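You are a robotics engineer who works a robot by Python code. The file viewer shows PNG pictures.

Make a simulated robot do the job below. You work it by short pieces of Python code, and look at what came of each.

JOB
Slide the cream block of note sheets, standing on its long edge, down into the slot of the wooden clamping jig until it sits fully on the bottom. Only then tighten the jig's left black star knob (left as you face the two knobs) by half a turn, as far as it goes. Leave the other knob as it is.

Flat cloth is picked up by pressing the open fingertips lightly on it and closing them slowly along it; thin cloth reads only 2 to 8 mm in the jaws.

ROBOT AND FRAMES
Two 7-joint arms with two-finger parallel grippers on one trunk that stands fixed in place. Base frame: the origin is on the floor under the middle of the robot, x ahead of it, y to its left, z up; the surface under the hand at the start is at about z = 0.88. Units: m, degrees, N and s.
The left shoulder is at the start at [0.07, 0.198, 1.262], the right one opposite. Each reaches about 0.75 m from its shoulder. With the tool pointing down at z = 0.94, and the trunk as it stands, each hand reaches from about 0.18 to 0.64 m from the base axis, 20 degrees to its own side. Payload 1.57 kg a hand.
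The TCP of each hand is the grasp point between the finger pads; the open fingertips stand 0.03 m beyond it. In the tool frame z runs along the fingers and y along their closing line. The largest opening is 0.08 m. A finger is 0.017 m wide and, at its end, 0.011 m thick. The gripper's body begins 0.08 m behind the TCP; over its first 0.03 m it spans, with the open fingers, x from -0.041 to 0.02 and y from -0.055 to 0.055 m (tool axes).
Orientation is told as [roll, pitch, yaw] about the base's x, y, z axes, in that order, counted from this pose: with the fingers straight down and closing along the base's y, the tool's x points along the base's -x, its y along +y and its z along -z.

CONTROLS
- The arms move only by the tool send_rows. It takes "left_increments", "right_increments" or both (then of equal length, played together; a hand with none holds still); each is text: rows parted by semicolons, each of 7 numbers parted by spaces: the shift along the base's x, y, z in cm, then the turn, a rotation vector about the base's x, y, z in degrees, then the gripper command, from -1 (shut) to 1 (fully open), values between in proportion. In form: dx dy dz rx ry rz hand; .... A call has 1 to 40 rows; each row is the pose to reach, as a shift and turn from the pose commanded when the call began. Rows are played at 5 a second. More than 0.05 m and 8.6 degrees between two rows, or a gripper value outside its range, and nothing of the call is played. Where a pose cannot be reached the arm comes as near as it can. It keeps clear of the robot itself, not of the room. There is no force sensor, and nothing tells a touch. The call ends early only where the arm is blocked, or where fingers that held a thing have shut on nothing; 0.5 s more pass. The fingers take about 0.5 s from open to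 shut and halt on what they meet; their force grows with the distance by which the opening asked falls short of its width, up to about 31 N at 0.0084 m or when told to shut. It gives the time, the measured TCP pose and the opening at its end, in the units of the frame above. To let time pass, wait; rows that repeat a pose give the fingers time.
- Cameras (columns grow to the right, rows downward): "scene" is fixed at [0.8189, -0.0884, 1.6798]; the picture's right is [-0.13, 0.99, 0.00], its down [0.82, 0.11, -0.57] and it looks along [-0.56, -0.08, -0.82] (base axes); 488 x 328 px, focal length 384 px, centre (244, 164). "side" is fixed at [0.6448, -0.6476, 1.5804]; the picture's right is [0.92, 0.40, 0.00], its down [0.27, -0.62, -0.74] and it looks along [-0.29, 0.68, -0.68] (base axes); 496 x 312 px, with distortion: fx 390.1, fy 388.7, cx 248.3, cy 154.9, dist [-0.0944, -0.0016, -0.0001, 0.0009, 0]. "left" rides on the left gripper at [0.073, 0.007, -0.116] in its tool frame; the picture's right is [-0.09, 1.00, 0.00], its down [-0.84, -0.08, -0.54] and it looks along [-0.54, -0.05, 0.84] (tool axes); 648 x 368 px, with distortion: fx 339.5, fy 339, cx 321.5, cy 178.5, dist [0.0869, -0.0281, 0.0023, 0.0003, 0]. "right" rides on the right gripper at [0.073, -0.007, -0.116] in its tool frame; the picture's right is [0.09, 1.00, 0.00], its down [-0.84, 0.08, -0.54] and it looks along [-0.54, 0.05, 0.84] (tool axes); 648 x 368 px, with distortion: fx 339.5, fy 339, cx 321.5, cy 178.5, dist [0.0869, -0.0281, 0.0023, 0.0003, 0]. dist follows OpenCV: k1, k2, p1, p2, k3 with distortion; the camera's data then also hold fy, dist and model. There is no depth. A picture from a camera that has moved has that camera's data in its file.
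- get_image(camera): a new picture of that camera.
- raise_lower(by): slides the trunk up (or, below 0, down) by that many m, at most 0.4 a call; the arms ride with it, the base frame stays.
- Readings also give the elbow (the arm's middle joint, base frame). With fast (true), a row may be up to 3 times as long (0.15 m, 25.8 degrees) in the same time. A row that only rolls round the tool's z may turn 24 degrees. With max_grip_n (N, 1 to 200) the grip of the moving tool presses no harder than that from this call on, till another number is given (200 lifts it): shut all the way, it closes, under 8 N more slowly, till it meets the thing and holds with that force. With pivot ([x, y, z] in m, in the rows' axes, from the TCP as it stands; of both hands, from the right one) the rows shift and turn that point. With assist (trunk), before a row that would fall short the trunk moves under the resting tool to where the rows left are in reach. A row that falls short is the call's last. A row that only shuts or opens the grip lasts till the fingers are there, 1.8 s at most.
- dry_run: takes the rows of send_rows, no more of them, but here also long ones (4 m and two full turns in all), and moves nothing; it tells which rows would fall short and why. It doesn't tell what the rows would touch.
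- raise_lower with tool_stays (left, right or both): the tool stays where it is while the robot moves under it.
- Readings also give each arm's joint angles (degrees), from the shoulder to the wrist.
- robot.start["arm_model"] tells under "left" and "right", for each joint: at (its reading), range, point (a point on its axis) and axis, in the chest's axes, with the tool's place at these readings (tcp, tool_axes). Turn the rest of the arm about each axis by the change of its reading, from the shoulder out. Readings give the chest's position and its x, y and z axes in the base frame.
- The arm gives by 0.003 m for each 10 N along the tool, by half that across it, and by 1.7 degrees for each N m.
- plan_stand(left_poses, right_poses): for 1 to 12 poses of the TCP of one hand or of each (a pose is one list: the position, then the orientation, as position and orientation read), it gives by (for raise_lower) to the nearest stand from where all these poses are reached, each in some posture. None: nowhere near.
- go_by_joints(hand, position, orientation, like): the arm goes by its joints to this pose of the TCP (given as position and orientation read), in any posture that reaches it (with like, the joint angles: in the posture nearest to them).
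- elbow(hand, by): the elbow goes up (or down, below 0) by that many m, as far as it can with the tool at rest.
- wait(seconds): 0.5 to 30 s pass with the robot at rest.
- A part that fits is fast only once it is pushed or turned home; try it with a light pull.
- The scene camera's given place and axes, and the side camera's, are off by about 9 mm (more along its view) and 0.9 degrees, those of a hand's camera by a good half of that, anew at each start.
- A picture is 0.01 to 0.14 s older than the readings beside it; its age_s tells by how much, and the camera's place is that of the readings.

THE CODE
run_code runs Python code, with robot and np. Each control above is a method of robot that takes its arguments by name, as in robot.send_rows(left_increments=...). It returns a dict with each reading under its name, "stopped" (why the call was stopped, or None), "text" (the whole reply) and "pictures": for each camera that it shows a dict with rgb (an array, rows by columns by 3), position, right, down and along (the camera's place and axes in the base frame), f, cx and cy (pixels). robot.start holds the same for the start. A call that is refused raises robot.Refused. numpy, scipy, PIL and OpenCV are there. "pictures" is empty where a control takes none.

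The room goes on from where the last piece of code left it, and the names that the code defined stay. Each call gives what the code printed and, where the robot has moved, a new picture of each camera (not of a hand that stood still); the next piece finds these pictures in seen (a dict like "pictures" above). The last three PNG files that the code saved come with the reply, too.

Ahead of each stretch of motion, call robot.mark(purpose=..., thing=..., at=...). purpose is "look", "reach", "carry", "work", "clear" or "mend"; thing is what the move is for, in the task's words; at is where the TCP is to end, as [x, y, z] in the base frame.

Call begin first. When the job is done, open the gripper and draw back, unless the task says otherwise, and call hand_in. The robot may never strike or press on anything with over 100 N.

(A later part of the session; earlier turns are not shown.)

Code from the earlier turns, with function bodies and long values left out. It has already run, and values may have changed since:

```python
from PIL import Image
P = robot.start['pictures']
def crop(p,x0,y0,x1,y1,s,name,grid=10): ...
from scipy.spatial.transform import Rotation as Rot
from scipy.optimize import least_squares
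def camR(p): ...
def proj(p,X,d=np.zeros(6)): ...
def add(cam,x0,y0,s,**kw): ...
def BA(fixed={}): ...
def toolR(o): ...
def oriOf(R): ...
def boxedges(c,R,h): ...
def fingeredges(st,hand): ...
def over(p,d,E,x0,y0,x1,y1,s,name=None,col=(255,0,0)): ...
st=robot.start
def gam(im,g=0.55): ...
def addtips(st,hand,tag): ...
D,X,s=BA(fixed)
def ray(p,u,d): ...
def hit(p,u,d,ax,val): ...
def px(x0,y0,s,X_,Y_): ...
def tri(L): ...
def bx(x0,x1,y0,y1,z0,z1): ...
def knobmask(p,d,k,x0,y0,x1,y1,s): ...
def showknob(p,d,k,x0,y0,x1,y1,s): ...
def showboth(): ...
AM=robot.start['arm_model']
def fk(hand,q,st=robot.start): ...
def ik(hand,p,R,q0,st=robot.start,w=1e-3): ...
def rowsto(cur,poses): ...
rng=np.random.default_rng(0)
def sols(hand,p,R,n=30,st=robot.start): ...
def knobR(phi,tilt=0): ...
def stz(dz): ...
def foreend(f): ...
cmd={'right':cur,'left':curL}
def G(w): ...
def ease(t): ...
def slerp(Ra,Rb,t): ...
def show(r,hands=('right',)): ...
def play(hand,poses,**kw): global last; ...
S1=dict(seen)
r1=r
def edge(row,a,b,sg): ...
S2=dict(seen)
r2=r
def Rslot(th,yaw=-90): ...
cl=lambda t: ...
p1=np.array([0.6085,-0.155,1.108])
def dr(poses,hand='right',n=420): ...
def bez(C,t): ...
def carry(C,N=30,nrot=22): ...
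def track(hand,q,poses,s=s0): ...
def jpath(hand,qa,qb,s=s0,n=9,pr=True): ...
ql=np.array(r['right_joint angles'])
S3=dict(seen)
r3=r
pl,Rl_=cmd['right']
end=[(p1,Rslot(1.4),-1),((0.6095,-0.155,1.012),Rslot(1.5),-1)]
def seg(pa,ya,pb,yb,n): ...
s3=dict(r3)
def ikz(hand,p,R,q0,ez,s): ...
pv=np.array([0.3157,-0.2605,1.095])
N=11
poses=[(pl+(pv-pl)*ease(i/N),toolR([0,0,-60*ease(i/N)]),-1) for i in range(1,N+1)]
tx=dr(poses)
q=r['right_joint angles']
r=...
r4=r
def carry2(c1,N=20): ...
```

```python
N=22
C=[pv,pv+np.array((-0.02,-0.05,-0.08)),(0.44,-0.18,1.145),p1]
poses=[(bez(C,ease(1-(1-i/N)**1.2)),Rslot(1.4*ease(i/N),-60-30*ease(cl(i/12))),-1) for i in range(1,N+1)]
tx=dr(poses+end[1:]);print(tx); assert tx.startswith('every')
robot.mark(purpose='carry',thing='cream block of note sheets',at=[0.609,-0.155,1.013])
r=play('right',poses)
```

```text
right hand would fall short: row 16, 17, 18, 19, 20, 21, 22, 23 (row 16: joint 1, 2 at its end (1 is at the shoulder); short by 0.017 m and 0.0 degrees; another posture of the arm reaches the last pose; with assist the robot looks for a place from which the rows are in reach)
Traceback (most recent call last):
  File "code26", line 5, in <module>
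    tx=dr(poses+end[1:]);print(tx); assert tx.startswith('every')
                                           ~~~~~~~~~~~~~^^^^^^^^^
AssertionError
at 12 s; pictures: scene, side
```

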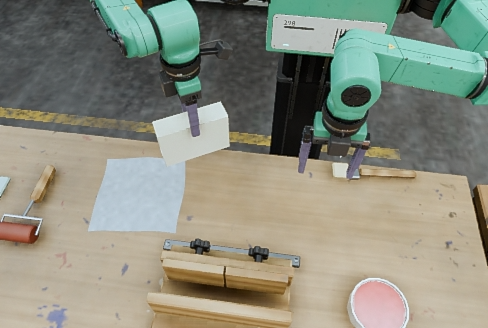

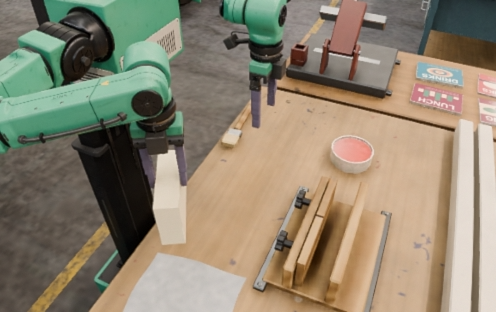

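```python
def carry3(dy,dz,N=24,yawd=3,jit=np.zeros(3)):
    C=[pv,pv+np.array((-0.01,dy,dz))+jit,pv+np.array((0.05,0.01,dz))+jit,(0.46,-0.17,1.15),p1]
    return [(bez(C,ease(i/N)),Rslot(1.4*ease(i/N),-60-30*ease(cl((i-yawd)/12))),-1) for i in range(1,N+1)]
for dy,dz in[(-0.02,-0.04),(-0.03,-0.05),(-0.04,-0.06),(-0.05,-0.08)]:
    res=[]
    for k in range(6):
        ps=carry3(dy,dz,N=[24,22,26,24,30,20][k],yawd=[3,3,3,6,3,0][k],jit=rng.normal(0,0.006,3)*(k>0)); res.append(dr(ps+end[1:]).startswith('every'))
    ps=carry3(dy,dz); A=np.array([x[0] for x in ps]); print(dy,dz,A.min(0)-pv,res)
    q=np.array(r4['right_joint angles'])
    for i,x in enumerate(ps[:12]):
        q,e=ik('right',x[0]+[-0.0015,0.003,0],x[1],q,s3,w=0.003)
        if i%2: print('    ',x[0],np.round(q))
```

```text
-0.02 -0.04 [-0.001  -0.0052 -0.0228] [False, False, True, True, True, True]
     [ 0.3151 -0.262   1.0919] [-10.  89.  19. 126. -85.  97. -84.]
     [ 0.315  -0.2648  1.0845] [-10.  87.  19. 126. -88.  98. -84.]
     [ 0.3192 -0.2657  1.0765] [-11.  88.  17. 125. -88.  96. -81.]
     [ 0.3313 -0.2616  1.0722] [-16.  97.  18. 123. -84.  87. -74.]
     [ 0.3536 -0.2504  1.0747] [-24. 109.  22. 118. -77.  79. -67.]
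     [ 0.3863 -0.2325  1.0846] [-32. 120.  28. 111. -69.  74. -61.]
-0.03 -0.05 [-0.001  -0.009  -0.0294] [True, True, True, True, False, True]
     [ 0.3151 -0.2627  1.0912] [-10.  89.  19. 126. -86.  98. -84.]
     [ 0.315  -0.2671  1.0819] [-11.  85.  19. 126. -89.  99. -85.]
     [ 0.3192 -0.2695  1.0717] [-12.  85.  18. 125. -90.  97. -82.]
     [ 0.3313 -0.2658  1.0658] [-16.  95.  17. 123. -86.  88. -75.]
     [ 0.3536 -0.254   1.0678] [-25. 108.  22. 118. -78.  78. -67.]
     [ 0.3863 -0.235   1.0783] [-33. 119.  28. 111. -70.  73. -61.]
-0.04 -0.06 [-0.001  -0.0127 -0.0362] [True, True, True, True, False, True]
     [ 0.3151 -0.2634  1.0904] [-10.  88.  19. 126. -86.  98. -85.]
     [ 0.315  -0.2695  1.0793] [-11.  84.  20. 126. -90. 100. -86.]
     [ 0.3192 -0.2732  1.0669] [-13.  83.  19. 125. -92.  99. -83.]
     [ 0.3313 -0.27    1.0593] [-16.  93.  16. 122. -88.  89. -76.]
     [ 0.3536 -0.2577  1.0608] [-26. 107.  21. 118. -79.  78. -68.]
     [ 0.3863 -0.2375  1.0721] [-34. 119.  28. 111. -71.  72. -62.]
-0.05 -0.08 [-0.001  -0.0165 -0.0499] [True, True, True, True, True, True]
     [ 0.3151 -0.2642  1.0889] [-10.  88.  19. 126. -87.  98. -85.]
     [ 0.315  -0.2718  1.074 ] [-12.  82.  20. 126. -92. 101. -86.]
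     [ 0.3192 -0.277   1.0573] [-14.  80.  19. 125. -95.  99. -84.]
     [ 0.3313 -0.2742  1.0465] [-16.  90.  15. 122. -90.  89. -77.]
     [ 0.3536 -0.2613  1.0469] [-27. 106.  20. 118. -81.  76. -68.]
     [ 0.3863 -0.24    1.0596] [-36. 118.  27. 111. -72.  71. -61.]
at 12 s; pictures: scene, side
```

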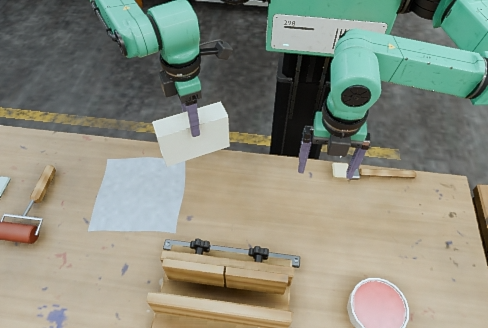

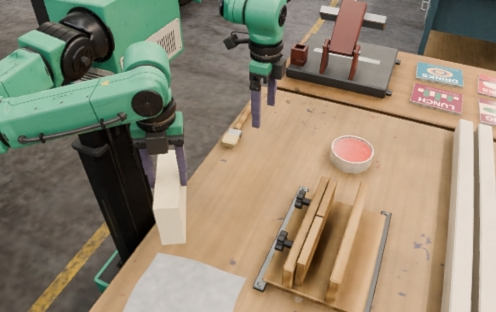

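```python
off=fk('right',r4['right_joint angles'],s3)[0]-pv; print(off)
def carry4(pa,ya,N=22):
    C=[pa,pa+np.array((0.05,0.04,0.0)),(0.46,-0.17,1.15),p1]
    return [(bez(C,ease(i/N)),Rslot(1.4*ease(i/N),ya+(-90-ya)*ease(cl((i-2)/12))),-1) for i in range(1,N+1)]
for dy,dz in[(-0.004,-0.025),(-0.008,-0.025),(-0.008,-0.035),(-0.014,-0.03)]:
    pa=pv+[0,dy,dz]; q=np.array(r4['right_joint angles'])
    for a in np.linspace(0,1,6): q,e=ik('right',pv+(pa-pv)*a+off,toolR([0,0,-60]),q,s3,w=0.003)
    print(dy,dz,np.round(q),fk('right',q,s3)[2][3])
    for ez in np.linspace(fk('right',q,s3)[2][3][2],1.19,6): q,e=ikz('right',pa+off,toolR([0,0,-60]),q,ez,s3)
    print('   elbow',np.round(q))
    for i,x in enumerate(carry4(pa,-60)):
        q,e=ik('right',x[0]+off,x[1],q,s3,w=0.003)
        if i%4==1: print('    ',x[0],np.round(q))
```

```text
[-0.0006  0.0031  0.0005]
-0.004 -0.025 [-12.  87.  17. 126. -89.  96. -85.] [ 0.0996 -0.4481  1.2511]
   elbow [  4.  72.   7. 126. -98. 109. -86.]
     [ 0.3193 -0.2617  1.0701] [  8.  72.   3. 125. -99. 110. -86.]
     [ 0.3476 -0.2415  1.0768] [  29.   64.  -15.  120. -103.  115.  -76.]
     [ 0.4061 -0.2089  1.0985] [  57.   55.  -40.  105. -104.  115.  -59.]
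     [ 0.489  -0.1778  1.1183] [  73.   39.  -49.   80. -111.  115.  -59.]
     [ 0.5709 -0.1598  1.1163] [  83.   22.  -53.   47. -120.  108.  -72.]
     [ 0.6085 -0.155   1.108 ] [  90.    9.  -54.   18. -125.  100.  -84.]
-0.008 -0.025 [-12.  85.  18. 125. -91.  98. -86.] [ 0.0974 -0.4478  1.2416]
   elbow [  2.  72.   9. 126. -98. 109. -87.]
     [ 0.3193 -0.2657  1.0701] [  6.  72.   5. 125. -99. 109. -86.]
     [ 0.3476 -0.2451  1.0768] [  28.   64.  -14.  119. -103.  115.  -76.]
     [ 0.4061 -0.2113  1.0985] [  57.   55.  -39.  105. -104.  115.  -60.]
     [ 0.489  -0.1786  1.1183] [  72.   39.  -49.   80. -111.  115.  -59.]
     [ 0.5709 -0.1599  1.1163] [  83.   22.  -53.   47. -120.  108.  -72.]
     [ 0.6085 -0.155   1.108 ] [  90.    9.  -54.   18. -125.  100.  -84.]
-0.008 -0.035 [-13.  84.  18. 126. -92.  97. -86.] [ 0.0962 -0.4475  1.2375]
   elbow [ -1.  73.  10. 126. -99. 107. -87.]
     [ 0.3193 -0.2657  1.0601] [  3.  73.   6. 125. -99. 107. -87.]
     [ 0.3476 -0.2451  1.0676] [  25.   62.  -12.  120. -105.  115.  -77.]
     [ 0.4061 -0.2113  1.0925] [  55.   55.  -38.  105. -105.  115.  -60.]
     [ 0.489  -0.1786  1.1161] [  72.   39.  -49.   80. -112.  115.  -59.]
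     [ 0.5709 -0.1599  1.1161] [  82.   22.  -53.   47. -120.  108.  -72.]
     [ 0.6085 -0.155   1.108 ] [  90.    9.  -53.   18. -126.  100.  -84.]
-0.014 -0.03 [-13.  81.  20. 125. -93. 100. -88.] [ 0.0934 -0.4466  1.2274]
   elbow [ -3.  72.  13. 125. -99. 108. -89.]
     [ 0.3193 -0.2717  1.0651] [  1.  73.   9. 125. -99. 108. -88.]
     [ 0.3476 -0.2506  1.0722] [  25.   64.  -11.  119. -104.  115.  -78.]
     [ 0.4061 -0.2149  1.0955] [  55.   55.  -38.  105. -105.  115.  -61.]
     [ 0.489  -0.1799  1.1172] [  72.   39.  -49.   80. -111.  115.  -59.]
     [ 0.5709 -0.16    1.1162] [  83.   22.  -53.   47. -120.  108.  -72.]
     [ 0.6085 -0.155   1.108 ] [  90.    9.  -53.   18. -126.  100.  -84.]
at 12 s; pictures: none, as the robot has not moved
```

```python
pa=pv+[0,-0.009,-0.028]
robot.mark(purpose='carry',thing='cream block of note sheets',at=[0.609,-0.155,1.013])
r=play('right',[(pv+(pa-pv)*ease(i/4),toolR([0,0,-60]),-1) for i in range(1,5)])
if r['right_joint angles'][1]<88:
    r=robot.elbow(hand='right',by=round(1.195-r['right_elbow'][2],3)); show(r)
q=r['right_joint angles']
poses=carry4(pa,-60)
tx=dr(poses+end[1:]);print(tx)
if tx.startswith('every') and (90-q[1])+q[0]>6:
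    r=play('right',poses)
```

```text
stopped None clock 13.0 chest [0.0038, -0.0017, 1.2615]
right [0.3121, -0.2685, 1.0667] [0.1, 0.1, -60.0] 0.044 [-11.8, 83.0, 18.0, 125.5, -92.1, 98.8, -86.5] [0.0899, -0.4455, 1.2343]
stopped None clock 14.0 chest [0.004, -0.0015, 1.2614]
right [0.3139, -0.2687, 1.0665] [0.1, 0.1, -60.0] 0.044 [-0.8, 74.0, 10.9, 125.4, -97.7, 107.1, -87.4] [0.096, -0.4372, 1.1972]
every row is in reach
stopped None clock 18.9 chest [0.0057, 0.0001, 1.2577]
right [0.6091, -0.1527, 1.1093] [1.3, 0.0, -89.9] 0.044 [94.1, 8.6, -69.8, 14.7, -109.4, 97.5, -84.9] [0.3196, -0.2091, 1.2859]
at 19 s; pictures: scene, right, side
```

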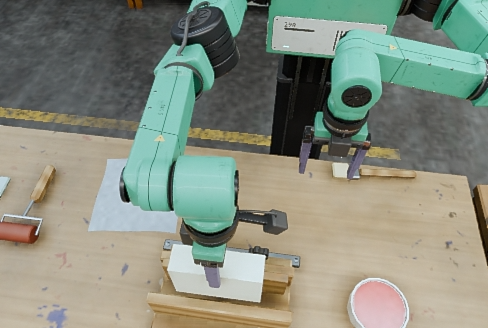

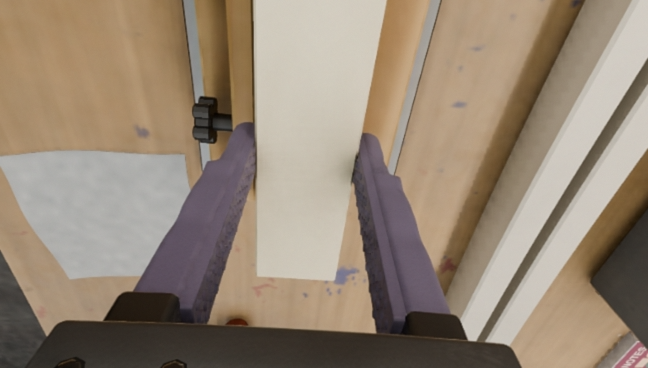

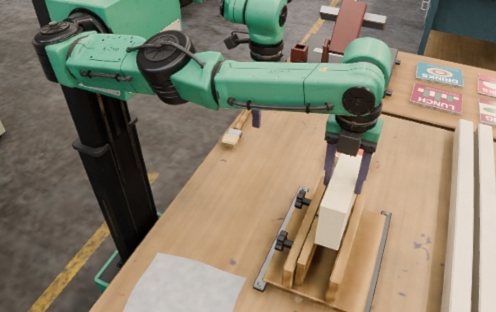

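```python
S5=dict(seen); r5=r
JIG=bx(0.551,0.568,-0.28,-0.022,0.961,0.961)+bx(0.572,0.5865,-0.268,-0.033,0.978,0.978)+bx(0.636,0.6535,-0.28,-0.022,0.977,0.977)
def blockE(r,dx=0):
    p=np.array(r['right_position']);R=toolR(r['right_orientation'])
    return boxedges(p+R@np.array([-0.001,0,0.012+0.0516])+[dx,0,0],R,np.array([0.0745,0.022,0.0516]))
E=JIG+blockE(r)
a=over(S5['side'],D['side'],E,285,140,385,300,6);b=over(S5['side'],D['side'],[],285,140,385,300,6)
Image.fromarray(np.hstack([a,b])).save('a.png')
over(S5['scene'],D['scene'],E,135,228,305,328,8,'b.png')
E2=list(E)
for n in('S1','cloth','spot'): E2+=boxedges(X[n],np.eye(3),np.array([.002,.002,0]))
over(S5['right'],D['right'],E2,120,0,470,300,3,'c.png')
```

```text
at 19 s; pictures: a.png, b.png, c.png
```

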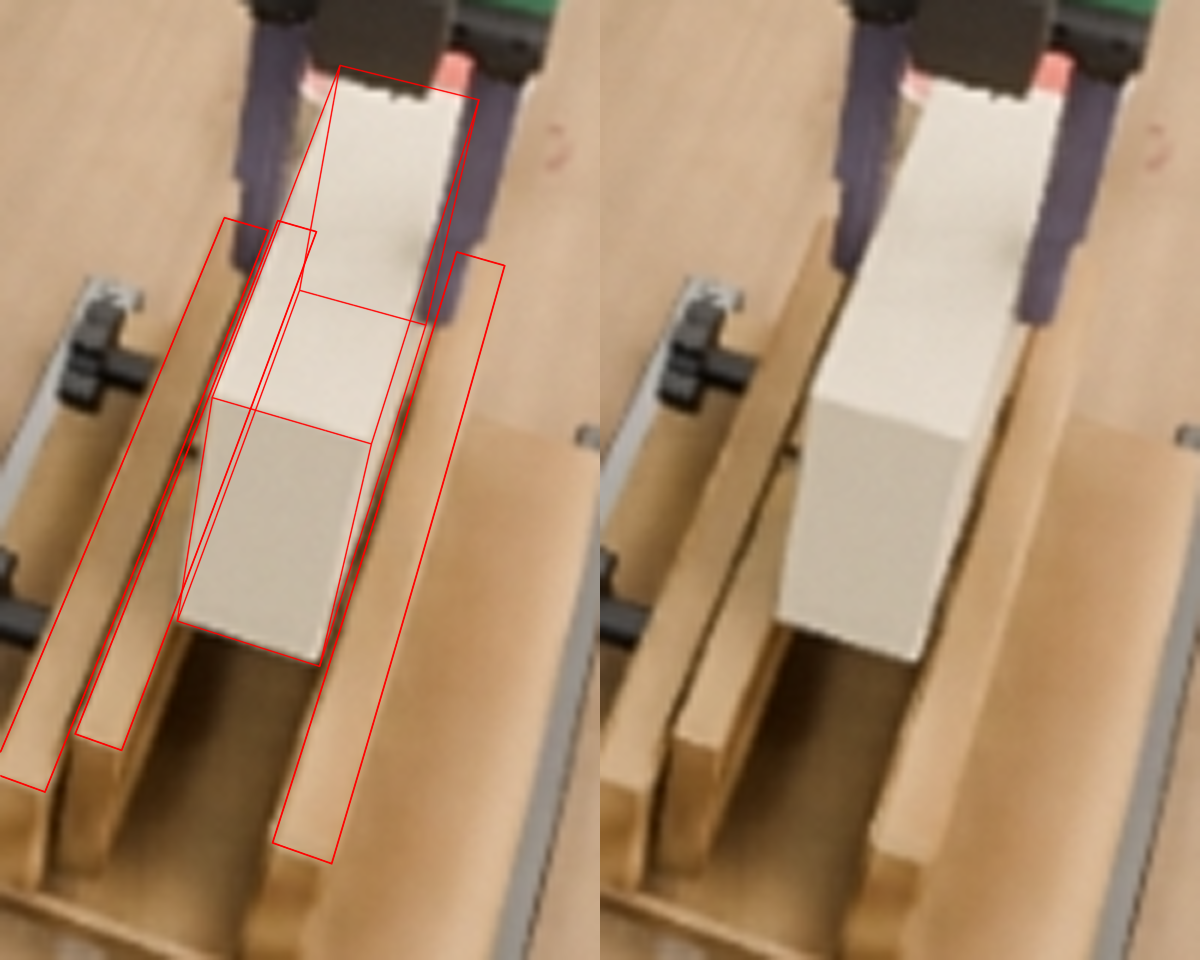

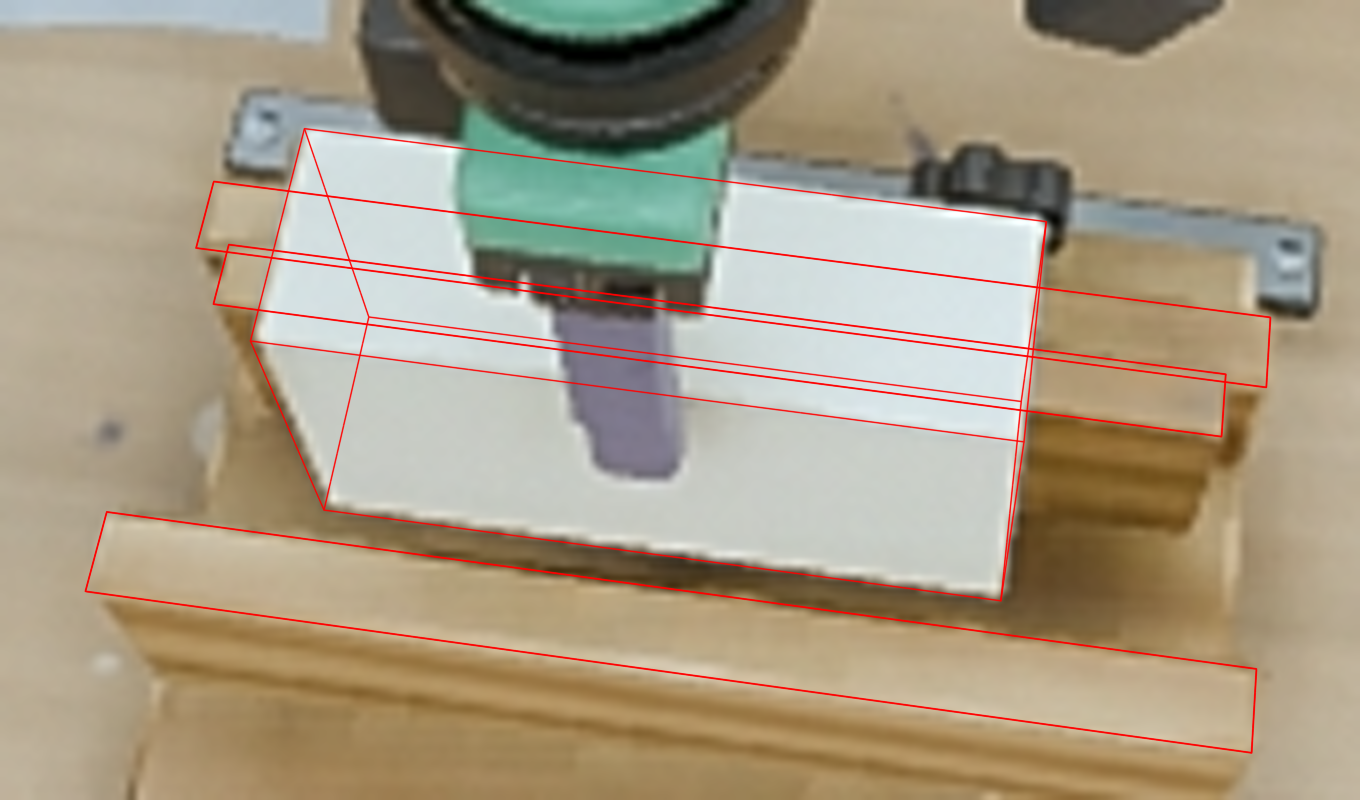

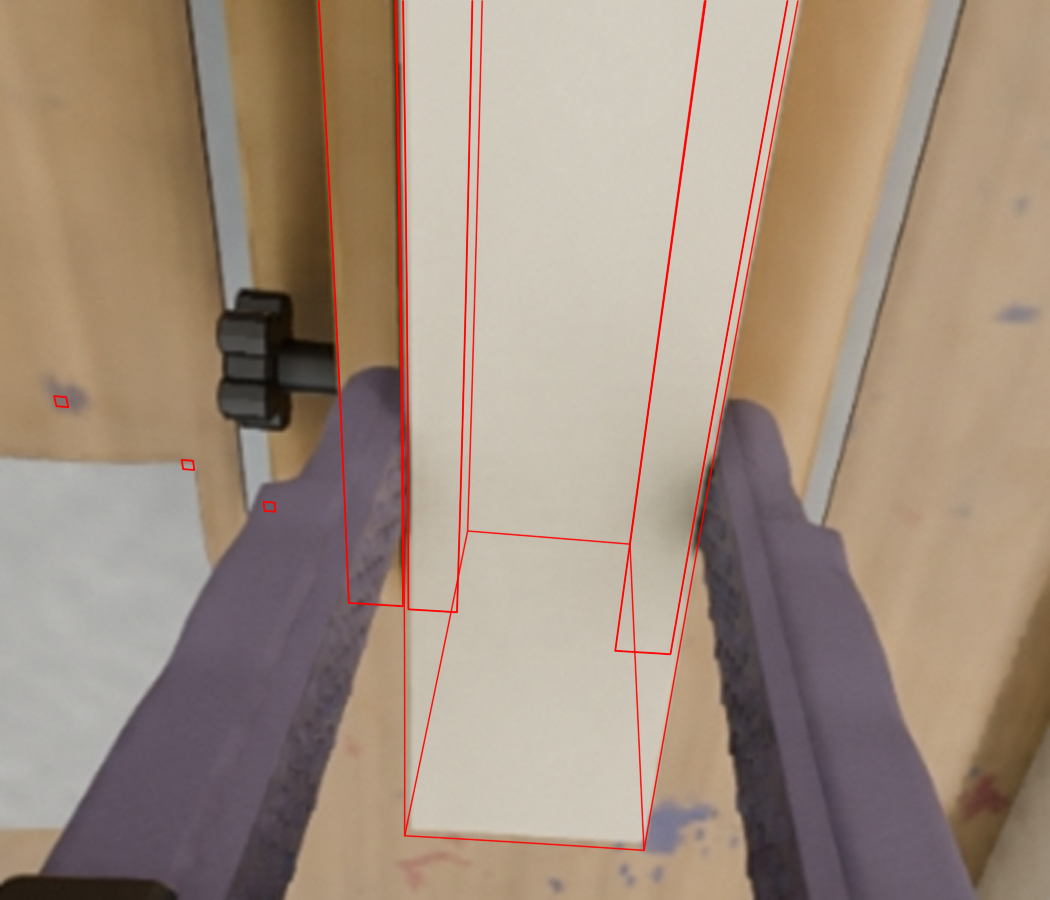

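```python
p2=np.array([0.6094,-0.155,1.0115]); N=13
poses=[(p1+(p2-p1)*ease(i/N),Rslot(1.4+0.1*ease(i/N)),-1) for i in range(1,N+1)]
tx=dr(poses);print(tx); assert tx.startswith('every')
robot.mark(purpose='carry',thing='cream block of note sheets, down into the slot of the jig',at=p2.tolist())
r=play('right',poses)
S6=r['pictures']; r6=r
E=JIG+blockE(r)
a=over(S6['side'],D['side'],E,285,170,385,300,6);b=over(S6['side'],D['side'],[],285,170,385,300,6)
Image.fromarray(np.hstack([a,b])).save('a.png')
over(S6['scene'],D['scene'],E,135,228,305,328,8,'b.png')
```

```text
every row is in reach
stopped None clock 21.6 chest [0.0053, -0.0008, 1.2591]
right [0.6099, -0.1529, 1.0124] [1.5, -0.1, -89.8] 0.044 [83.3, 10.5, -71.1, 18.3, -109.1, 87.5, -83.4] [0.3211, -0.217, 1.2393]
Traceback (most recent call last):
  File "code31", line 9, in <module>
    a=over(S6['side'],D['side'],E,285,170,385,300,6);b=over(S6['side'],D['side'],[],285,170,385,300,6)
           ~~^^^^^^^^
KeyError: 'side'
at 22 s; pictures: scene, right, side
```

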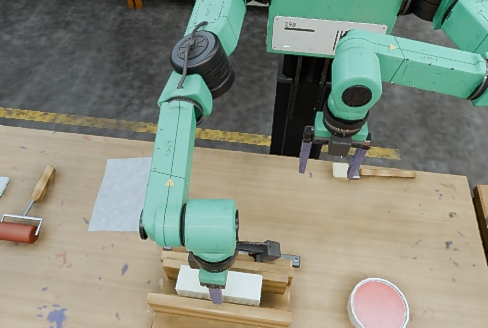

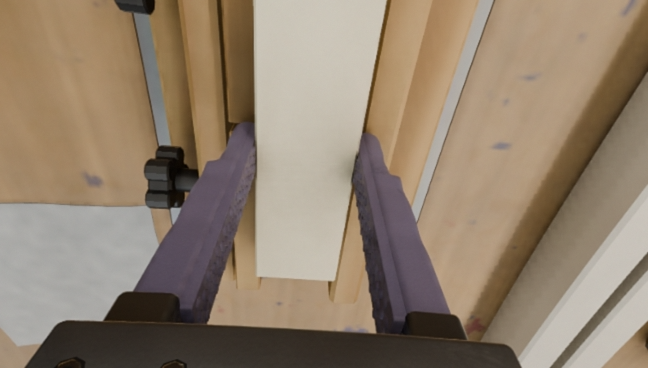

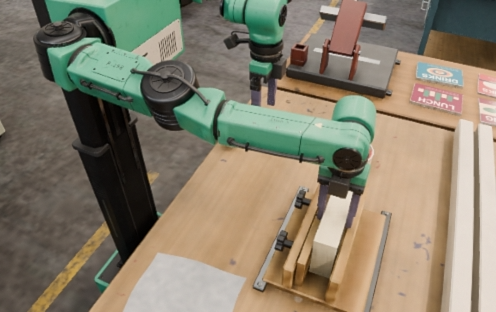

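```python
S6=dict(seen)
a=over(S6['side'],D['side'],E,290,180,375,300,8);b=over(S6['side'],D['side'],[],290,180,375,300,8)
Image.fromarray(np.hstack([a,gam(b,0.7)])).save('a.png')
over(S6['scene'],D['scene'],E,135,228,305,328,8,'b.png')
over(S6['right'],D['right'],E,100,0,500,320,3,'c.png')
for S in(S2,S3,S5,S6):
    im=S['right']['rgb'].astype(float)[:,:,2]
    print([ (round(edge(im[y-1:y+2].mean(0),245,265,1),2),round(edge(im[y-1:y+2].mean(0),a,a+20,-1),2)) for y,a in((10,375),(80,362),(265,328))], edge(im[:,275:290].mean(1),268,288,-1))
print('wall foot',tri([(S1['right'],px(160,200,6,1130,728),D['right']),(P['right'],px(290,150,5,1053,369),D['right']),(P['left'],px(20,140,4,1122,264),D['left'])]), hit(S1['right'],px(160,200,6,1130,728),D['right'],0,0.551),hit(S1['right'],px(160,200,6,680,565),D['right'],0,0.551))
```

```text
[(np.float64(252.89), np.float64(384.25)), (np.float64(253.84), np.float64(371.08)), (np.float64(254.43), np.float64(336.84))] 277.8717518860017
[(np.float64(253.27), np.float64(384.53)), (np.float64(253.82), np.float64(371.34)), (np.float64(254.61), np.float64(337.34))] 277.7854291417166
[(np.float64(252.74), np.float64(384.51)), (np.float64(253.9), np.float64(371.32)), (np.float64(256.09), np.float64(337.27))] 277.3602520045819
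[(np.float64(253.42), np.float64(384.59)), (np.float64(253.81), np.float64(371.41)), (np.float64(255.98), np.float64(337.28))] 277.5306681270537
wall foot (array([ 0.5498, -0.0227,  0.8984]), [array([-0.5,  0.8]), array([-0.1, -0. ]), array([ 0.2, -0.9])]) [ 0.551  -0.0209  0.896 ] [ 0.551  -0.124   0.8978]
at 22 s; pictures: a.png, b.png, c.png
```

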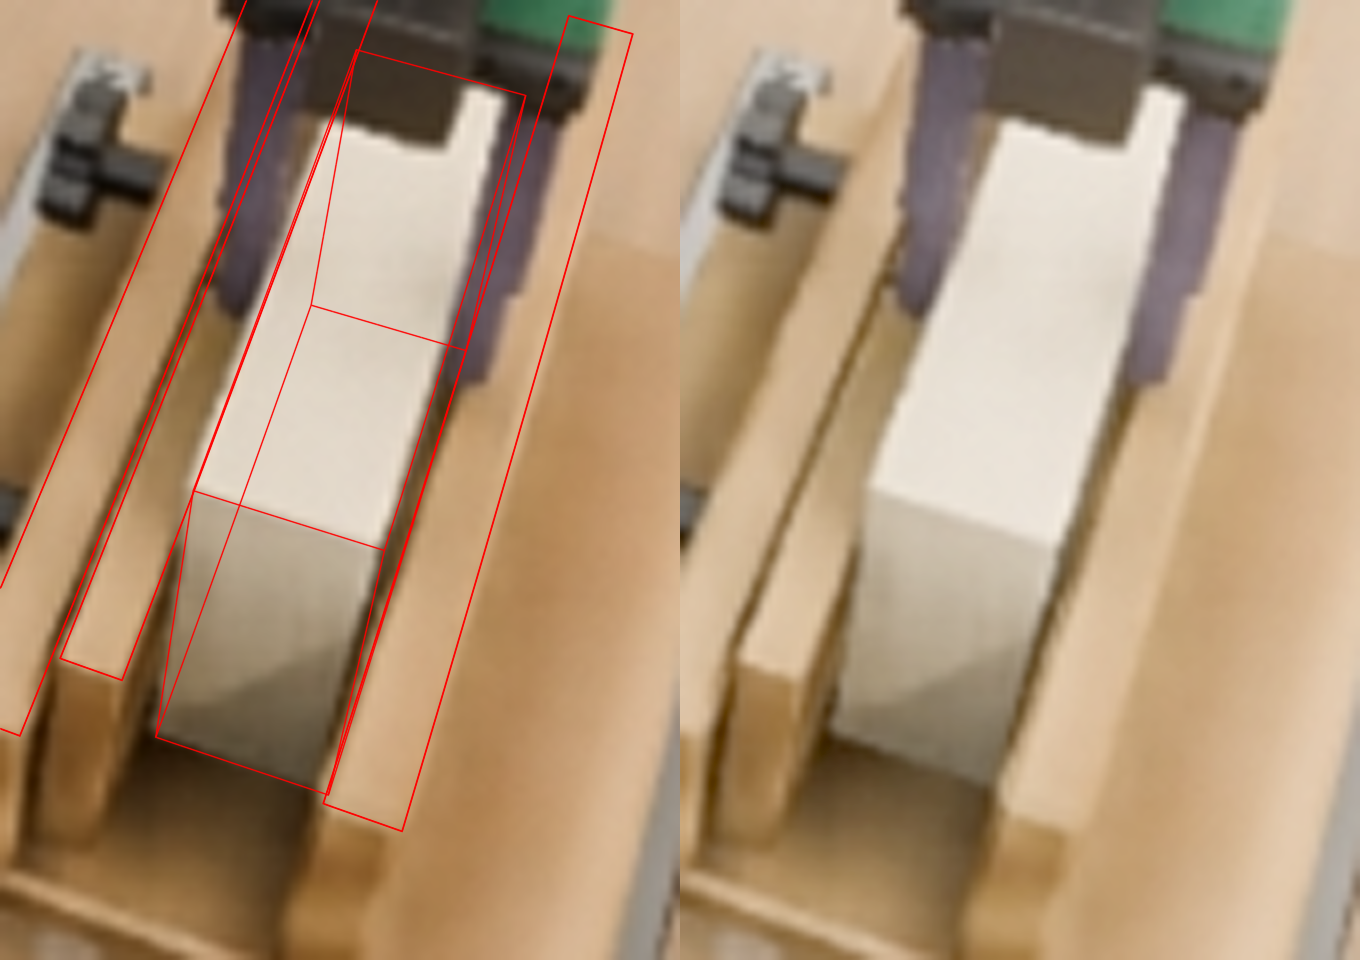

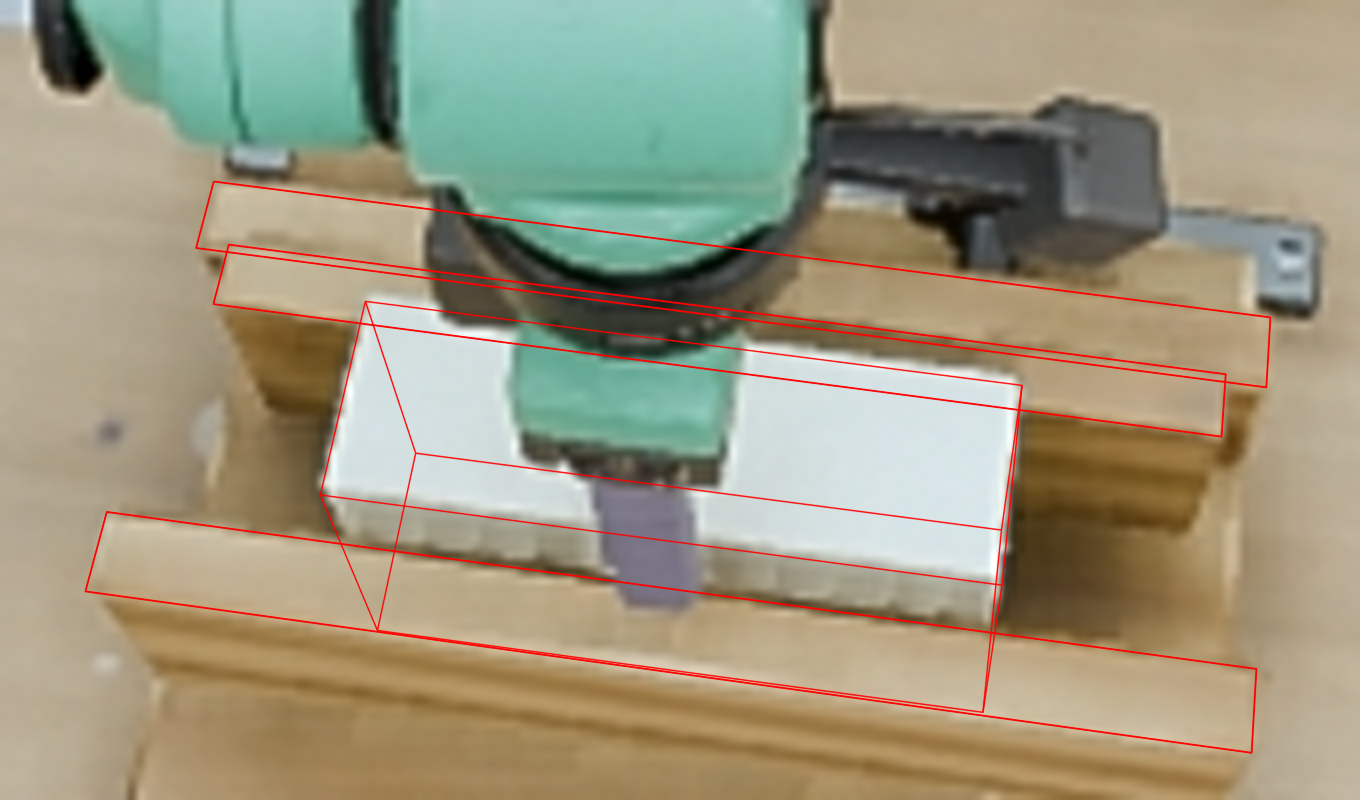

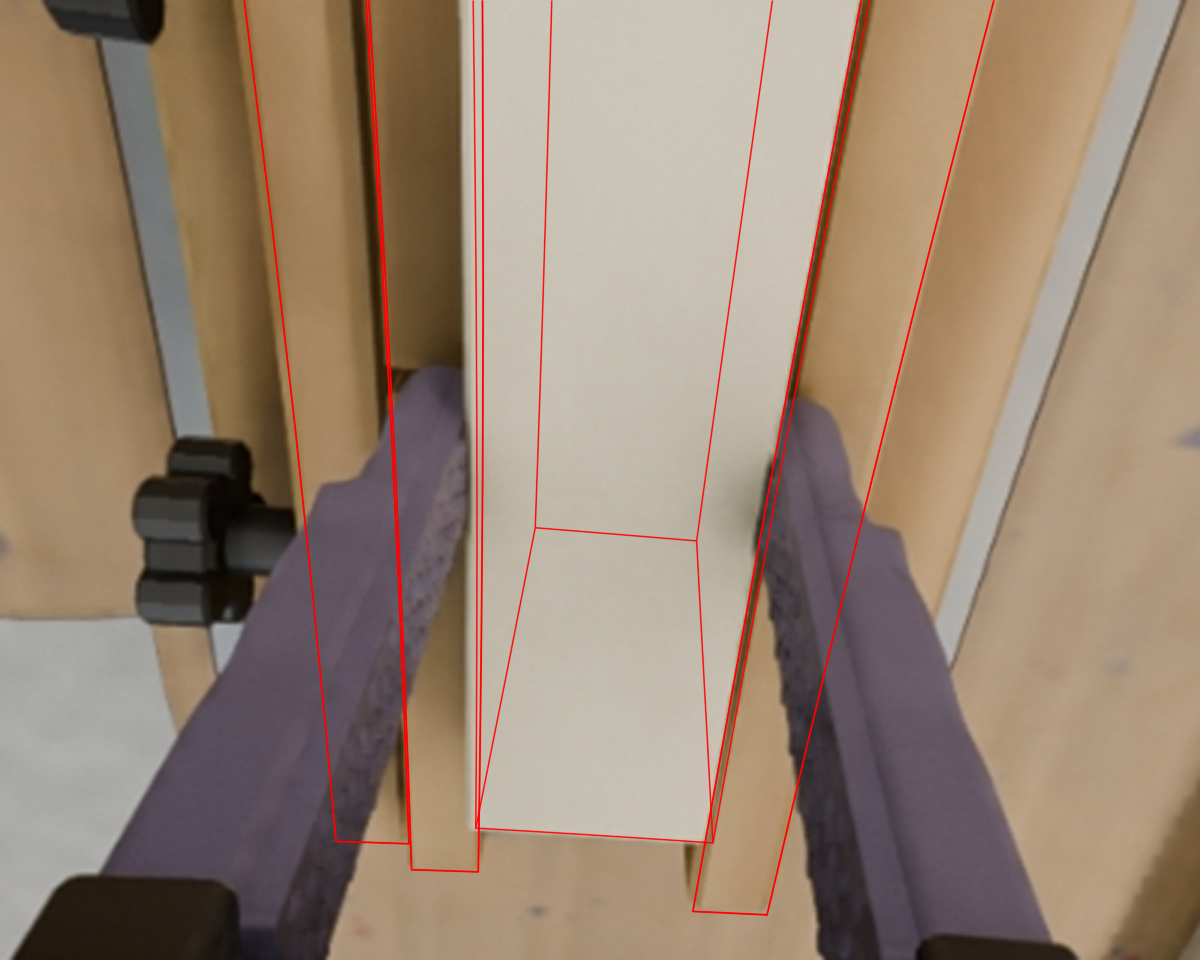

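```python
p3=p2+[0,0,-0.002]
robot.mark(purpose='carry',thing='cream block of note sheets, onto the bottom of the slot',at=p3.tolist())
r=play('right',[(p3,Rslot(1.4),-1)])
p4=np.array([0.39,-0.36,1.12]); N=15
C=[p3,p3+[0,0,0.075],p3+[0,0,0.11],p4]
poses=[(p3,Rslot(1.4),G(0.052)),(p3,Rslot(1.4),G(0.066)),(p3+[0,0,0.001],Rslot(1.4),G(0.076))]+[(bez(C,ease(i/N)),Rslot(1.4*(1-ease(i/N))),1) for i in range(1,N+1)]
tx=dr(poses);print(tx); assert tx.startswith('every')
robot.mark(purpose='clear',thing='cream block of note sheets',at=p4.tolist())
r=play('right',[(p3,Rslot(1.4),G(0.066))])
assert r['right_grip_width']>0.058
r=play('right',poses[3:])
```

```text
stopped None clock 22.1 chest [0.003, -0.0004, 1.2591]
right [0.6098, -0.1529, 1.0124] [1.5, -0.1, -89.7] 0.044 [83.5, 9.7, -71.0, 16.7, -109.2, 87.3, -84.1] [0.3205, -0.2145, 1.2419]
every row is in reach
stopped None clock 22.7 chest [0.003, -0.0006, 1.259]
right [0.6084, -0.1545, 1.012] [1.4, 0.1, -89.8] 0.0656 [83.4, 9.5, -71.0, 16.2, -109.1, 87.2, -84.4] [0.3202, -0.2126, 1.2389]
stopped None clock 26.1 chest [0.0026, -0.0014, 1.2586]
right [0.3879, -0.3595, 1.1221] [0.3, 0.2, -90.0] 0.0796 [78.0, 84.5, -63.4, 96.6, -89.4, 104.2, -78.1] [0.1212, -0.4443, 1.2616]
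at 26 s; pictures: scene, right, side
```

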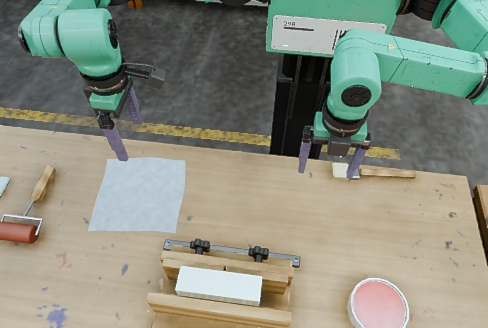

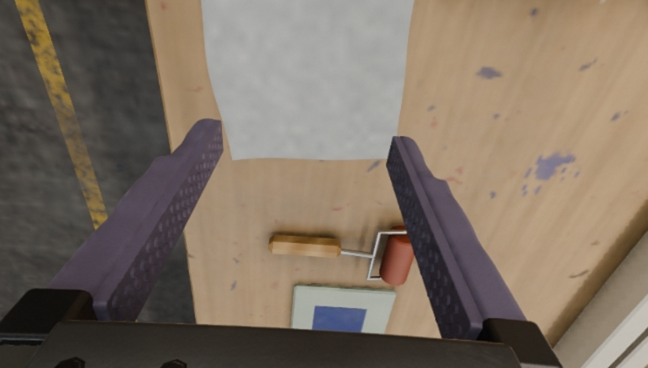

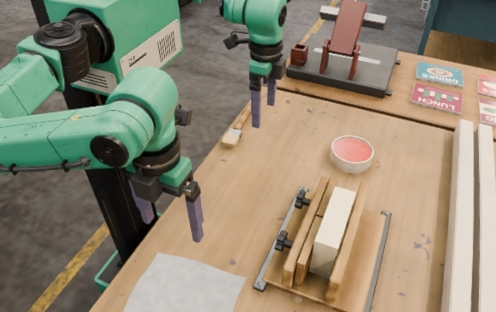

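```python
S7=dict(seen); r7=r
BL=bx(0.589,0.633,-0.2285,-0.0795,0.898,1.0012)
a=over(S7['side'],D['side'],JIG+BL,270,170,375,300,6);b=over(S7['scene'],D['scene'],JIG+BL,160,198,290,328,6)
Image.fromarray(np.hstack([a,b])).save('a.png')
s7=dict(r7); s7['chest position']=list(np.array(r7['chest position'])+[0.003,0,0])
qL=np.array(r7['left_joint angles']); print(qL,r7['left_position'],fk('left',qL,s7)[0])
for pt,phi in[((0.44,-0.091,0.99),30),((0.44,-0.07,1.0),50)]:
  for seed in([15,0,-55,95,105,55,140],[30,8,-70,95,115,70,140]):
    qt,e=ik('left',np.array(pt),knobR(phi),np.array(seed,float),s7); print(pt,phi,np.round(qt),round(e,3),oriOf(knobR(phi)))
    for a in np.linspace(0,1,7):
        f=fk('left',qL+(qt-qL)*a,s7); print('    tip',f[0]+f[1][:,2]*0.03,'cam',f[0]+f[1]@[0.09,0.007,-0.12],'elbow',f[2][3])
```

```text
[ 88.2  30.3 -80.4 119.6  93.  -98.3  89.3] [0.3912, 0.0184, 1.0878] [0.3905 0.0196 1.0889]
(0.44, -0.091, 0.99) 30 [  4.   1. -63. 102. 100.  64. 136.] 0.0 [ 90.  30. -90.]
    tip [0.3905 0.0196 1.0589] cam [0.3007 0.0267 1.209 ] elbow [0.3026 0.3006 1.2563]
    tip [ 0.3379 -0.1206  1.0356] cam [ 0.2852 -0.0469  1.1853] elbow [0.303  0.2809 1.1999]
    tip [ 0.3117 -0.2279  1.0765] cam [ 0.2842 -0.1005  1.1934] elbow [0.2877 0.2605 1.144 ]
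    tip [ 0.3404 -0.2778  1.1352] cam [ 0.3094 -0.1195  1.2033] elbow [0.2575 0.2399 1.0933]
    tip [ 0.4116 -0.2623  1.1547] cam [ 0.3461 -0.1024  1.1832] elbow [0.2143 0.219  1.052 ]
    tip [ 0.4748 -0.1916  1.1017] cam [ 0.3598 -0.0612  1.1221] elbow [0.1613 0.198  1.0235]
    tip [ 0.47  -0.091  0.99 ] cam [ 0.32   -0.0166  1.0411] elbow [0.1028 0.1771 1.0102]
(0.44, -0.091, 0.99) 30 [ 20.   6. -76. 101. 113.  79. 140.] 0.0 [ 90.  30. -90.]
    tip [0.3905 0.0196 1.0589] cam [0.3007 0.0267 1.209 ] elbow [0.3026 0.3006 1.2563]
    tip [ 0.3396 -0.1198  1.0367] cam [ 0.2874 -0.0469  1.1871] elbow [0.3041 0.2841 1.2098]
    tip [ 0.3185 -0.2255  1.0767] cam [ 0.2908 -0.1     1.1955] elbow [0.295  0.2671 1.1632]
    tip [ 0.3516 -0.2741  1.1306] cam [ 0.3198 -0.1179  1.2029] elbow [0.2754 0.2498 1.119 ]
    tip [ 0.4219 -0.2585  1.1446] cam [ 0.3562 -0.0999  1.179 ] elbow [0.2461 0.2323 1.0798]
    tip [ 0.4794 -0.1893  1.0919] cam [ 0.3651 -0.0591  1.1172] elbow [0.2085 0.2145 1.0478]
    tip [ 0.47  -0.091  0.99 ] cam [ 0.32   -0.0166  1.0411] elbow [0.1647 0.1967 1.0248]
(0.44, -0.07, 1.0) 50 [  4.   6. -63. 108. 104.  65. 114.] 0.0 [ 90.  50. -90.]
    tip [0.3905 0.0196 1.0589] cam [0.3007 0.0267 1.209 ] elbow [0.3026 0.3006 1.2563]
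    tip [ 0.3338 -0.1178  1.0367] cam [ 0.2816 -0.0383  1.1837] elbow [0.3018 0.2844 1.2004]
    tip [ 0.3047 -0.2215  1.0805] cam [ 0.2736 -0.0872  1.1885] elbow [0.2863 0.2677 1.1454]
    tip [ 0.3327 -0.2675  1.1427] cam [ 0.2898 -0.1076  1.1995] elbow [0.2565 0.2508 1.0953]
    tip [ 0.4053 -0.2481  1.1649] cam [ 0.3211 -0.0965  1.1887] elbow [0.2142 0.2337 1.054 ]
    tip [ 0.4715 -0.1738  1.1128] cam [ 0.3406 -0.0614  1.1427] elbow [0.1623 0.2165 1.0246]
    tip [ 0.47 -0.07  1.  ] cam [ 0.32   -0.0175  1.0734] elbow [0.1044 0.1993 1.0095]
(0.44, -0.07, 1.0) 50 [ 22.  11. -77. 107. 116.  81. 119.] 0.0 [ 90.  50. -90.]
    tip [0.3905 0.0196 1.0589] cam [0.3007 0.0267 1.209 ] elbow [0.3026 0.3006 1.2563]
    tip [ 0.3366 -0.1169  1.0381] cam [ 0.2841 -0.0388  1.1857] elbow [0.3031 0.2878 1.2117]
    tip [ 0.3134 -0.2192  1.0808] cam [ 0.2808 -0.0875  1.1915] elbow [0.2943 0.2746 1.1672]
    tip [ 0.346  -0.2639  1.1377] cam [ 0.3012 -0.1068  1.2005] elbow [0.2761 0.2612 1.1247]
    tip [ 0.4174 -0.2444  1.1539] cam [ 0.3328 -0.0945  1.1858] elbow [0.2492 0.2477 1.0865]
    tip [ 0.477  -0.1716  1.102 ] cam [ 0.3475 -0.0594  1.1382] elbow [0.2146 0.2339 1.0543]
    tip [ 0.47 -0.07  1.  ] cam [ 0.32   -0.0175  1.0734] elbow [0.174  0.2201 1.0297]
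at 26 s; pictures: a.png
```

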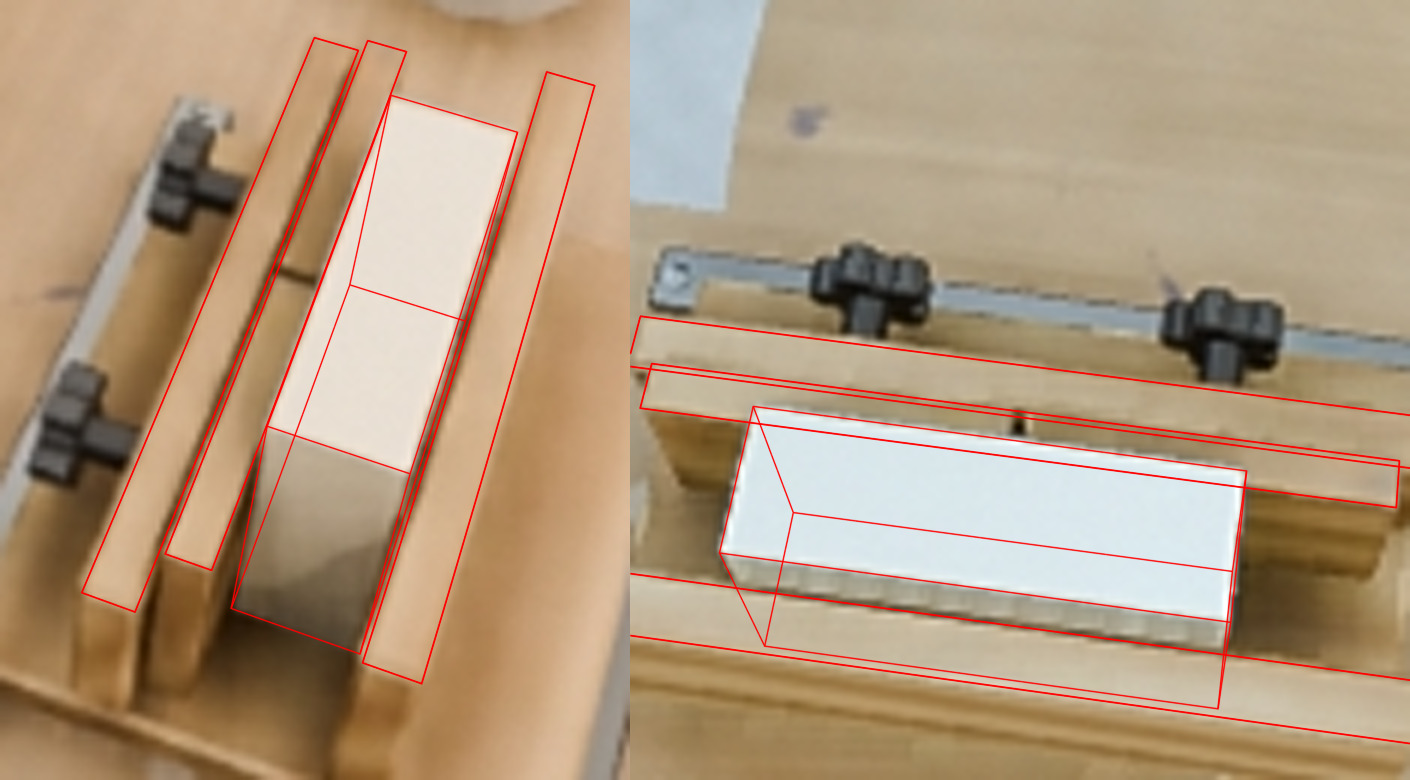

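```python
pL0=np.array(r7['left_position']); RL0=toolR([0.1,0,0.1])
def dev(qa,qb):
    Pp=np.array([fk('left',qa+(qb-qa)*a,s7)[0] for a in np.linspace(0,1,15)]); u=Pp[-1]-Pp[0]
    t=np.clip((Pp-Pp[0])@u/(u@u),0,1); return np.linalg.norm(Pp-Pp[0]-np.outer(t,u),axis=1).max(),Pp.min(0),Pp.max(0)
for pt in[(0.44,-0.05,1.0),(0.44,0.0,1.0)]:
    for seed in([-20,5,-35,115,90,35,120],[0,5,-55,110,100,55,120]):
        qt,e=ik('left',np.array(pt),knobR(45),np.array(seed,float),s7); print(pt,np.round(qt),round(e,3),dev(qL,qt))
# a joint path whose TCP keeps to a near straight line
pK=np.array([0.452,-0.091,0.95])
qK,e=ik('left',pK,knobR(16),np.array([5,-3,-58,90,98,58,155.]),s7); print('qK',np.round(qK),e,fk('left',qK,s7)[2][3])
T=np.linspace(0,1,13)
def qpath(v,t): return bez([qL,v[:7],v[7:14],v[14:],qK],t)
def res(v):
    out=[];Q=np.array([qpath(v,t) for t in T]);F=[fk('left',q,s7) for q in Q]
    for t,f in zip(T,F): out+=list((f[0]-(pL0+(pK-pL0)*t))*400)
    out+=list(np.diff(Q,axis=0).ravel()*1.0)
    for a,b in zip(F[:-1],F[1:]): out+=list(np.degrees(Rot.from_matrix(b[1]@a[1].T).as_rotvec())*1.5)
    return np.array(out)
v0=np.concatenate([qL+(qK-qL)*a for a in(.25,.5,.75)])
vs=least_squares(res,v0,max_nfev=15).x
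for t in T:
    q=qpath(vs,t);f=fk('left',q,s7);print(np.round(q),f[0],'z',f[1][:,2],'cam',f[0]+f[1]@[0.09,0.007,-0.12],'elb',f[2][3])
```

```text
(0.44, -0.05, 1.0) [-19.  -6. -45. 112.  87.  40. 116.] 0.0 (np.float64(0.2767478713068955), array([ 0.2892, -0.2446,  1.    ]), array([0.4521, 0.0196, 1.178 ]))
(0.44, -0.05, 1.0) [ -4.   6. -56. 112. 100.  58. 117.] 0.0 (np.float64(0.2540905451548172), array([ 0.3061, -0.232 ,  1.    ]), array([0.4525, 0.0196, 1.1611]))
(0.44, 0.0, 1.0) [-22.   1. -39. 121.  94.  36. 114.] 0.0 (np.float64(0.2687614979857798), array([ 0.2823, -0.2231,  1.    ]), array([0.4529, 0.0196, 1.1851]))
(0.44, 0.0, 1.0) [ -7.  16. -51. 121. 105.  55. 118.] 0.0 (np.float64(0.24399050033002348), array([ 0.3042, -0.2088,  1.    ]), array([0.4529, 0.0196, 1.1616]))
qK [  3.  -2. -60.  91.  94.  61. 159.] 4.3274498027883364e-05 [0.1007 0.1635 1.0114]
[ 88.  30. -80. 120.  93. -98.  89.] [0.3905 0.0196 1.0889] z [-0.0009 -0.0002 -1.    ] cam [0.3007 0.0267 1.209 ] elb [0.3026 0.3006 1.2563]
[ 82.  36. -77. 119.  95. -88.  95.] [0.396  0.0091 1.0761] z [-0.0825 -0.2263 -0.9706] cam [0.3171 0.024  1.203 ] elb [0.2897 0.3235 1.2349]
[ 74.  42. -73. 119.  97. -77. 101.] [ 0.4007 -0.001   1.0633] z [-0.1185 -0.453  -0.8836] cam [0.3331 0.025  1.1948] elb [0.2711 0.3457 1.2119]
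[ 66.  47. -70. 120.  98. -64. 107.] [ 0.4059 -0.0109  1.0512] z [-0.0991 -0.651  -0.7526] cam [0.3483 0.0286 1.1841] elb [0.2491 0.3639 1.19  ]
[ 57.  51. -68. 121.  99. -50. 113.] [ 0.4118 -0.0207  1.0396] z [-0.0292 -0.8028 -0.5955] cam [0.3619 0.0335 1.1704] elb [0.2269 0.376  1.1699]
[ 47.  53. -66. 122.  99. -35. 119.] [ 0.4181 -0.031   1.0283] z [ 0.0806 -0.9007 -0.4269] cam [0.373  0.0389 1.1533] elb [0.2068 0.3811 1.1501]
[ 38.  52. -65. 121.  98. -20. 124.] [ 0.4246 -0.0416  1.0173] z [ 0.2207 -0.9408 -0.2573] cam [0.3807 0.0441 1.1325] elb [0.1894 0.3787 1.1282]
[ 29.  48. -64. 120.  97.  -5. 130.] [ 0.4311 -0.0516  1.0063] z [ 0.3832 -0.9184 -0.0989] cam [0.384  0.0484 1.1078] elb [0.1733 0.3678 1.1027]
[ 21.  42. -64. 117.  96.   9. 135.] [ 0.4371 -0.0604  0.9949] z [ 0.5578 -0.8294  0.0323] cam [0.3818 0.0504 1.0798] elb [0.1567 0.3471 1.0744]
[ 14.  33. -64. 113.  95.  24. 140.] [ 0.4421 -0.0679  0.9829] z [ 0.7277 -0.6757  0.118 ] cam [0.3736 0.0477 1.0501] elb [0.139  0.3152 1.0464]
[  9.  23. -64. 107.  94.  37. 146.] [ 0.4458 -0.0749  0.971 ] z [ 0.8711 -0.4697  0.1438] cam [0.3605 0.0378 1.0216] elb [0.1214 0.272  1.0235]
[  5.  11. -63. 100.  93.  50. 152.] [ 0.4489 -0.0826  0.9601] z [ 0.9666 -0.2345  0.1038] cam [0.3454 0.0193 0.9981] elb [0.1074 0.2198 1.0108]
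[  3.  -2. -60.  91.  94.  61. 159.] [ 0.452 -0.091  0.95 ] z [ 1. -0. -0.] cam [ 0.332  -0.0064  0.9815] elb [0.1007 0.1635 1.0114]
at 26 s; pictures: none, as the robot has not moved
```

```python
pK=np.array([0.445,-0.085,0.995])
qK,e=ik('left',pK,knobR(20),np.array([5,0,-60,100,100,62,148.]),s7); print('qK',np.round(qK),e,fk('left',qK,s7)[2][3])
vs=least_squares(res,vs,max_nfev=15).x
N=26
f0=fk('left',qL,s7); o0=cmd['left'][0]-f0[0]
posesL=[]
for i in range(1,N+1):
    t=0.5*ease(i/N)+0.5*i/N; f=fk('left',qpath(vs,t),s7); posesL.append((f[0]+o0*(1-t),Rot.from_matrix(f[1]).as_matrix(),G(0.08-0.028*t)))
posesL[-1]=(pK,knobR(20),G(0.052))
print('max step',max(np.degrees(Rot.from_matrix(b[1]@a[1].T).magnitude()) for a,b in zip([cmd['left']]+posesL[:-1],posesL)))
for w in(0.003,0.05):
    q=qL.copy()
    for i,x in enumerate(posesL):
        q,e=ik('left',x[0]+[0.002,-0.002,0.002],x[1],q,s7,w=w)
        if i%3==1: print(w,np.round(q),round(e,2))
pG=np.array([0.505,-0.091,0.94])
print(dr(posesL,'left'))
for ph in([14],[14,104,200],[14,104,200,290],[14,-20],[14,-60],[4],[-4]):
    print(ph,dr(posesL+[(pG,knobR(p),0) for p in ph],'left',n=160))
```

```text
qK [  3.   1. -61. 103. 101.  63. 145.] 3.7191662750968983e-05 [0.0998 0.1795 1.0096]
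max step 10.647329556557029
0.003 [ 85.  33. -78. 118.  94. -93.  92.] 0.0
0.003 [ 77.  41. -74. 119.  97. -80.  99.] 0.0
0.003 [ 66.  49. -70. 121. 101. -60. 106.] 0.0
0.003 [ 53.  55. -69. 123. 104. -35. 114.] 0.0
0.003 [ 40.  53. -69. 123. 108.  -8. 119.] 0.0
0.003 [ 18.  42. -60. 121. 104.  12. 125.] 0.0
0.003 [  7.  26. -59. 116. 100.  32. 133.] 0.0
0.003 [  1.  10. -58. 109.  97.  48. 139.] 0.0
0.003 [ -2.  -2. -57. 103.  97.  58. 143.] 0.0
0.05 [ 85.  33. -78. 118.  94. -93.  92.] 0.04
0.05 [ 78.  40. -74. 119.  97. -80.  98.] 0.08
0.05 [ 66.  49. -70. 121. 101. -60. 106.] 0.12
0.05 [ 53.  54. -68. 123. 104. -36. 113.] 0.14
0.05 [ 40.  53. -68. 123. 109.  -9. 118.] 0.12
0.05 [ 23.  44. -64. 122. 110.  14. 122.] 0.3
0.05 [ 10.  28. -62. 117. 103.  35. 132.] 0.19
0.05 [  4.  12. -61. 110. 100.  50. 139.] 0.12
0.05 [  1.  -0. -59. 103.  99.  60. 144.] 0.07
every row is in reach
[14] every row is in reach
[14, 104, 200] left hand would fall short: row 28, 29 (row 28: the arm would meet the robot's body; short by 0.0 m and 61.0 degrees; another posture of the arm reaches the las
[14, 104, 200, 290] left hand would fall short: row 28, 29, 30 (row 28: the arm would meet the robot's body; short by 0.0 m and 61.0 degrees; another posture of the arm reaches the
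[14, -20] every row is in reach
[14, -60] every row is in reach
[4] every row is in reach
[-4] every row is in reach
at 26 s; pictures: scene, side
```

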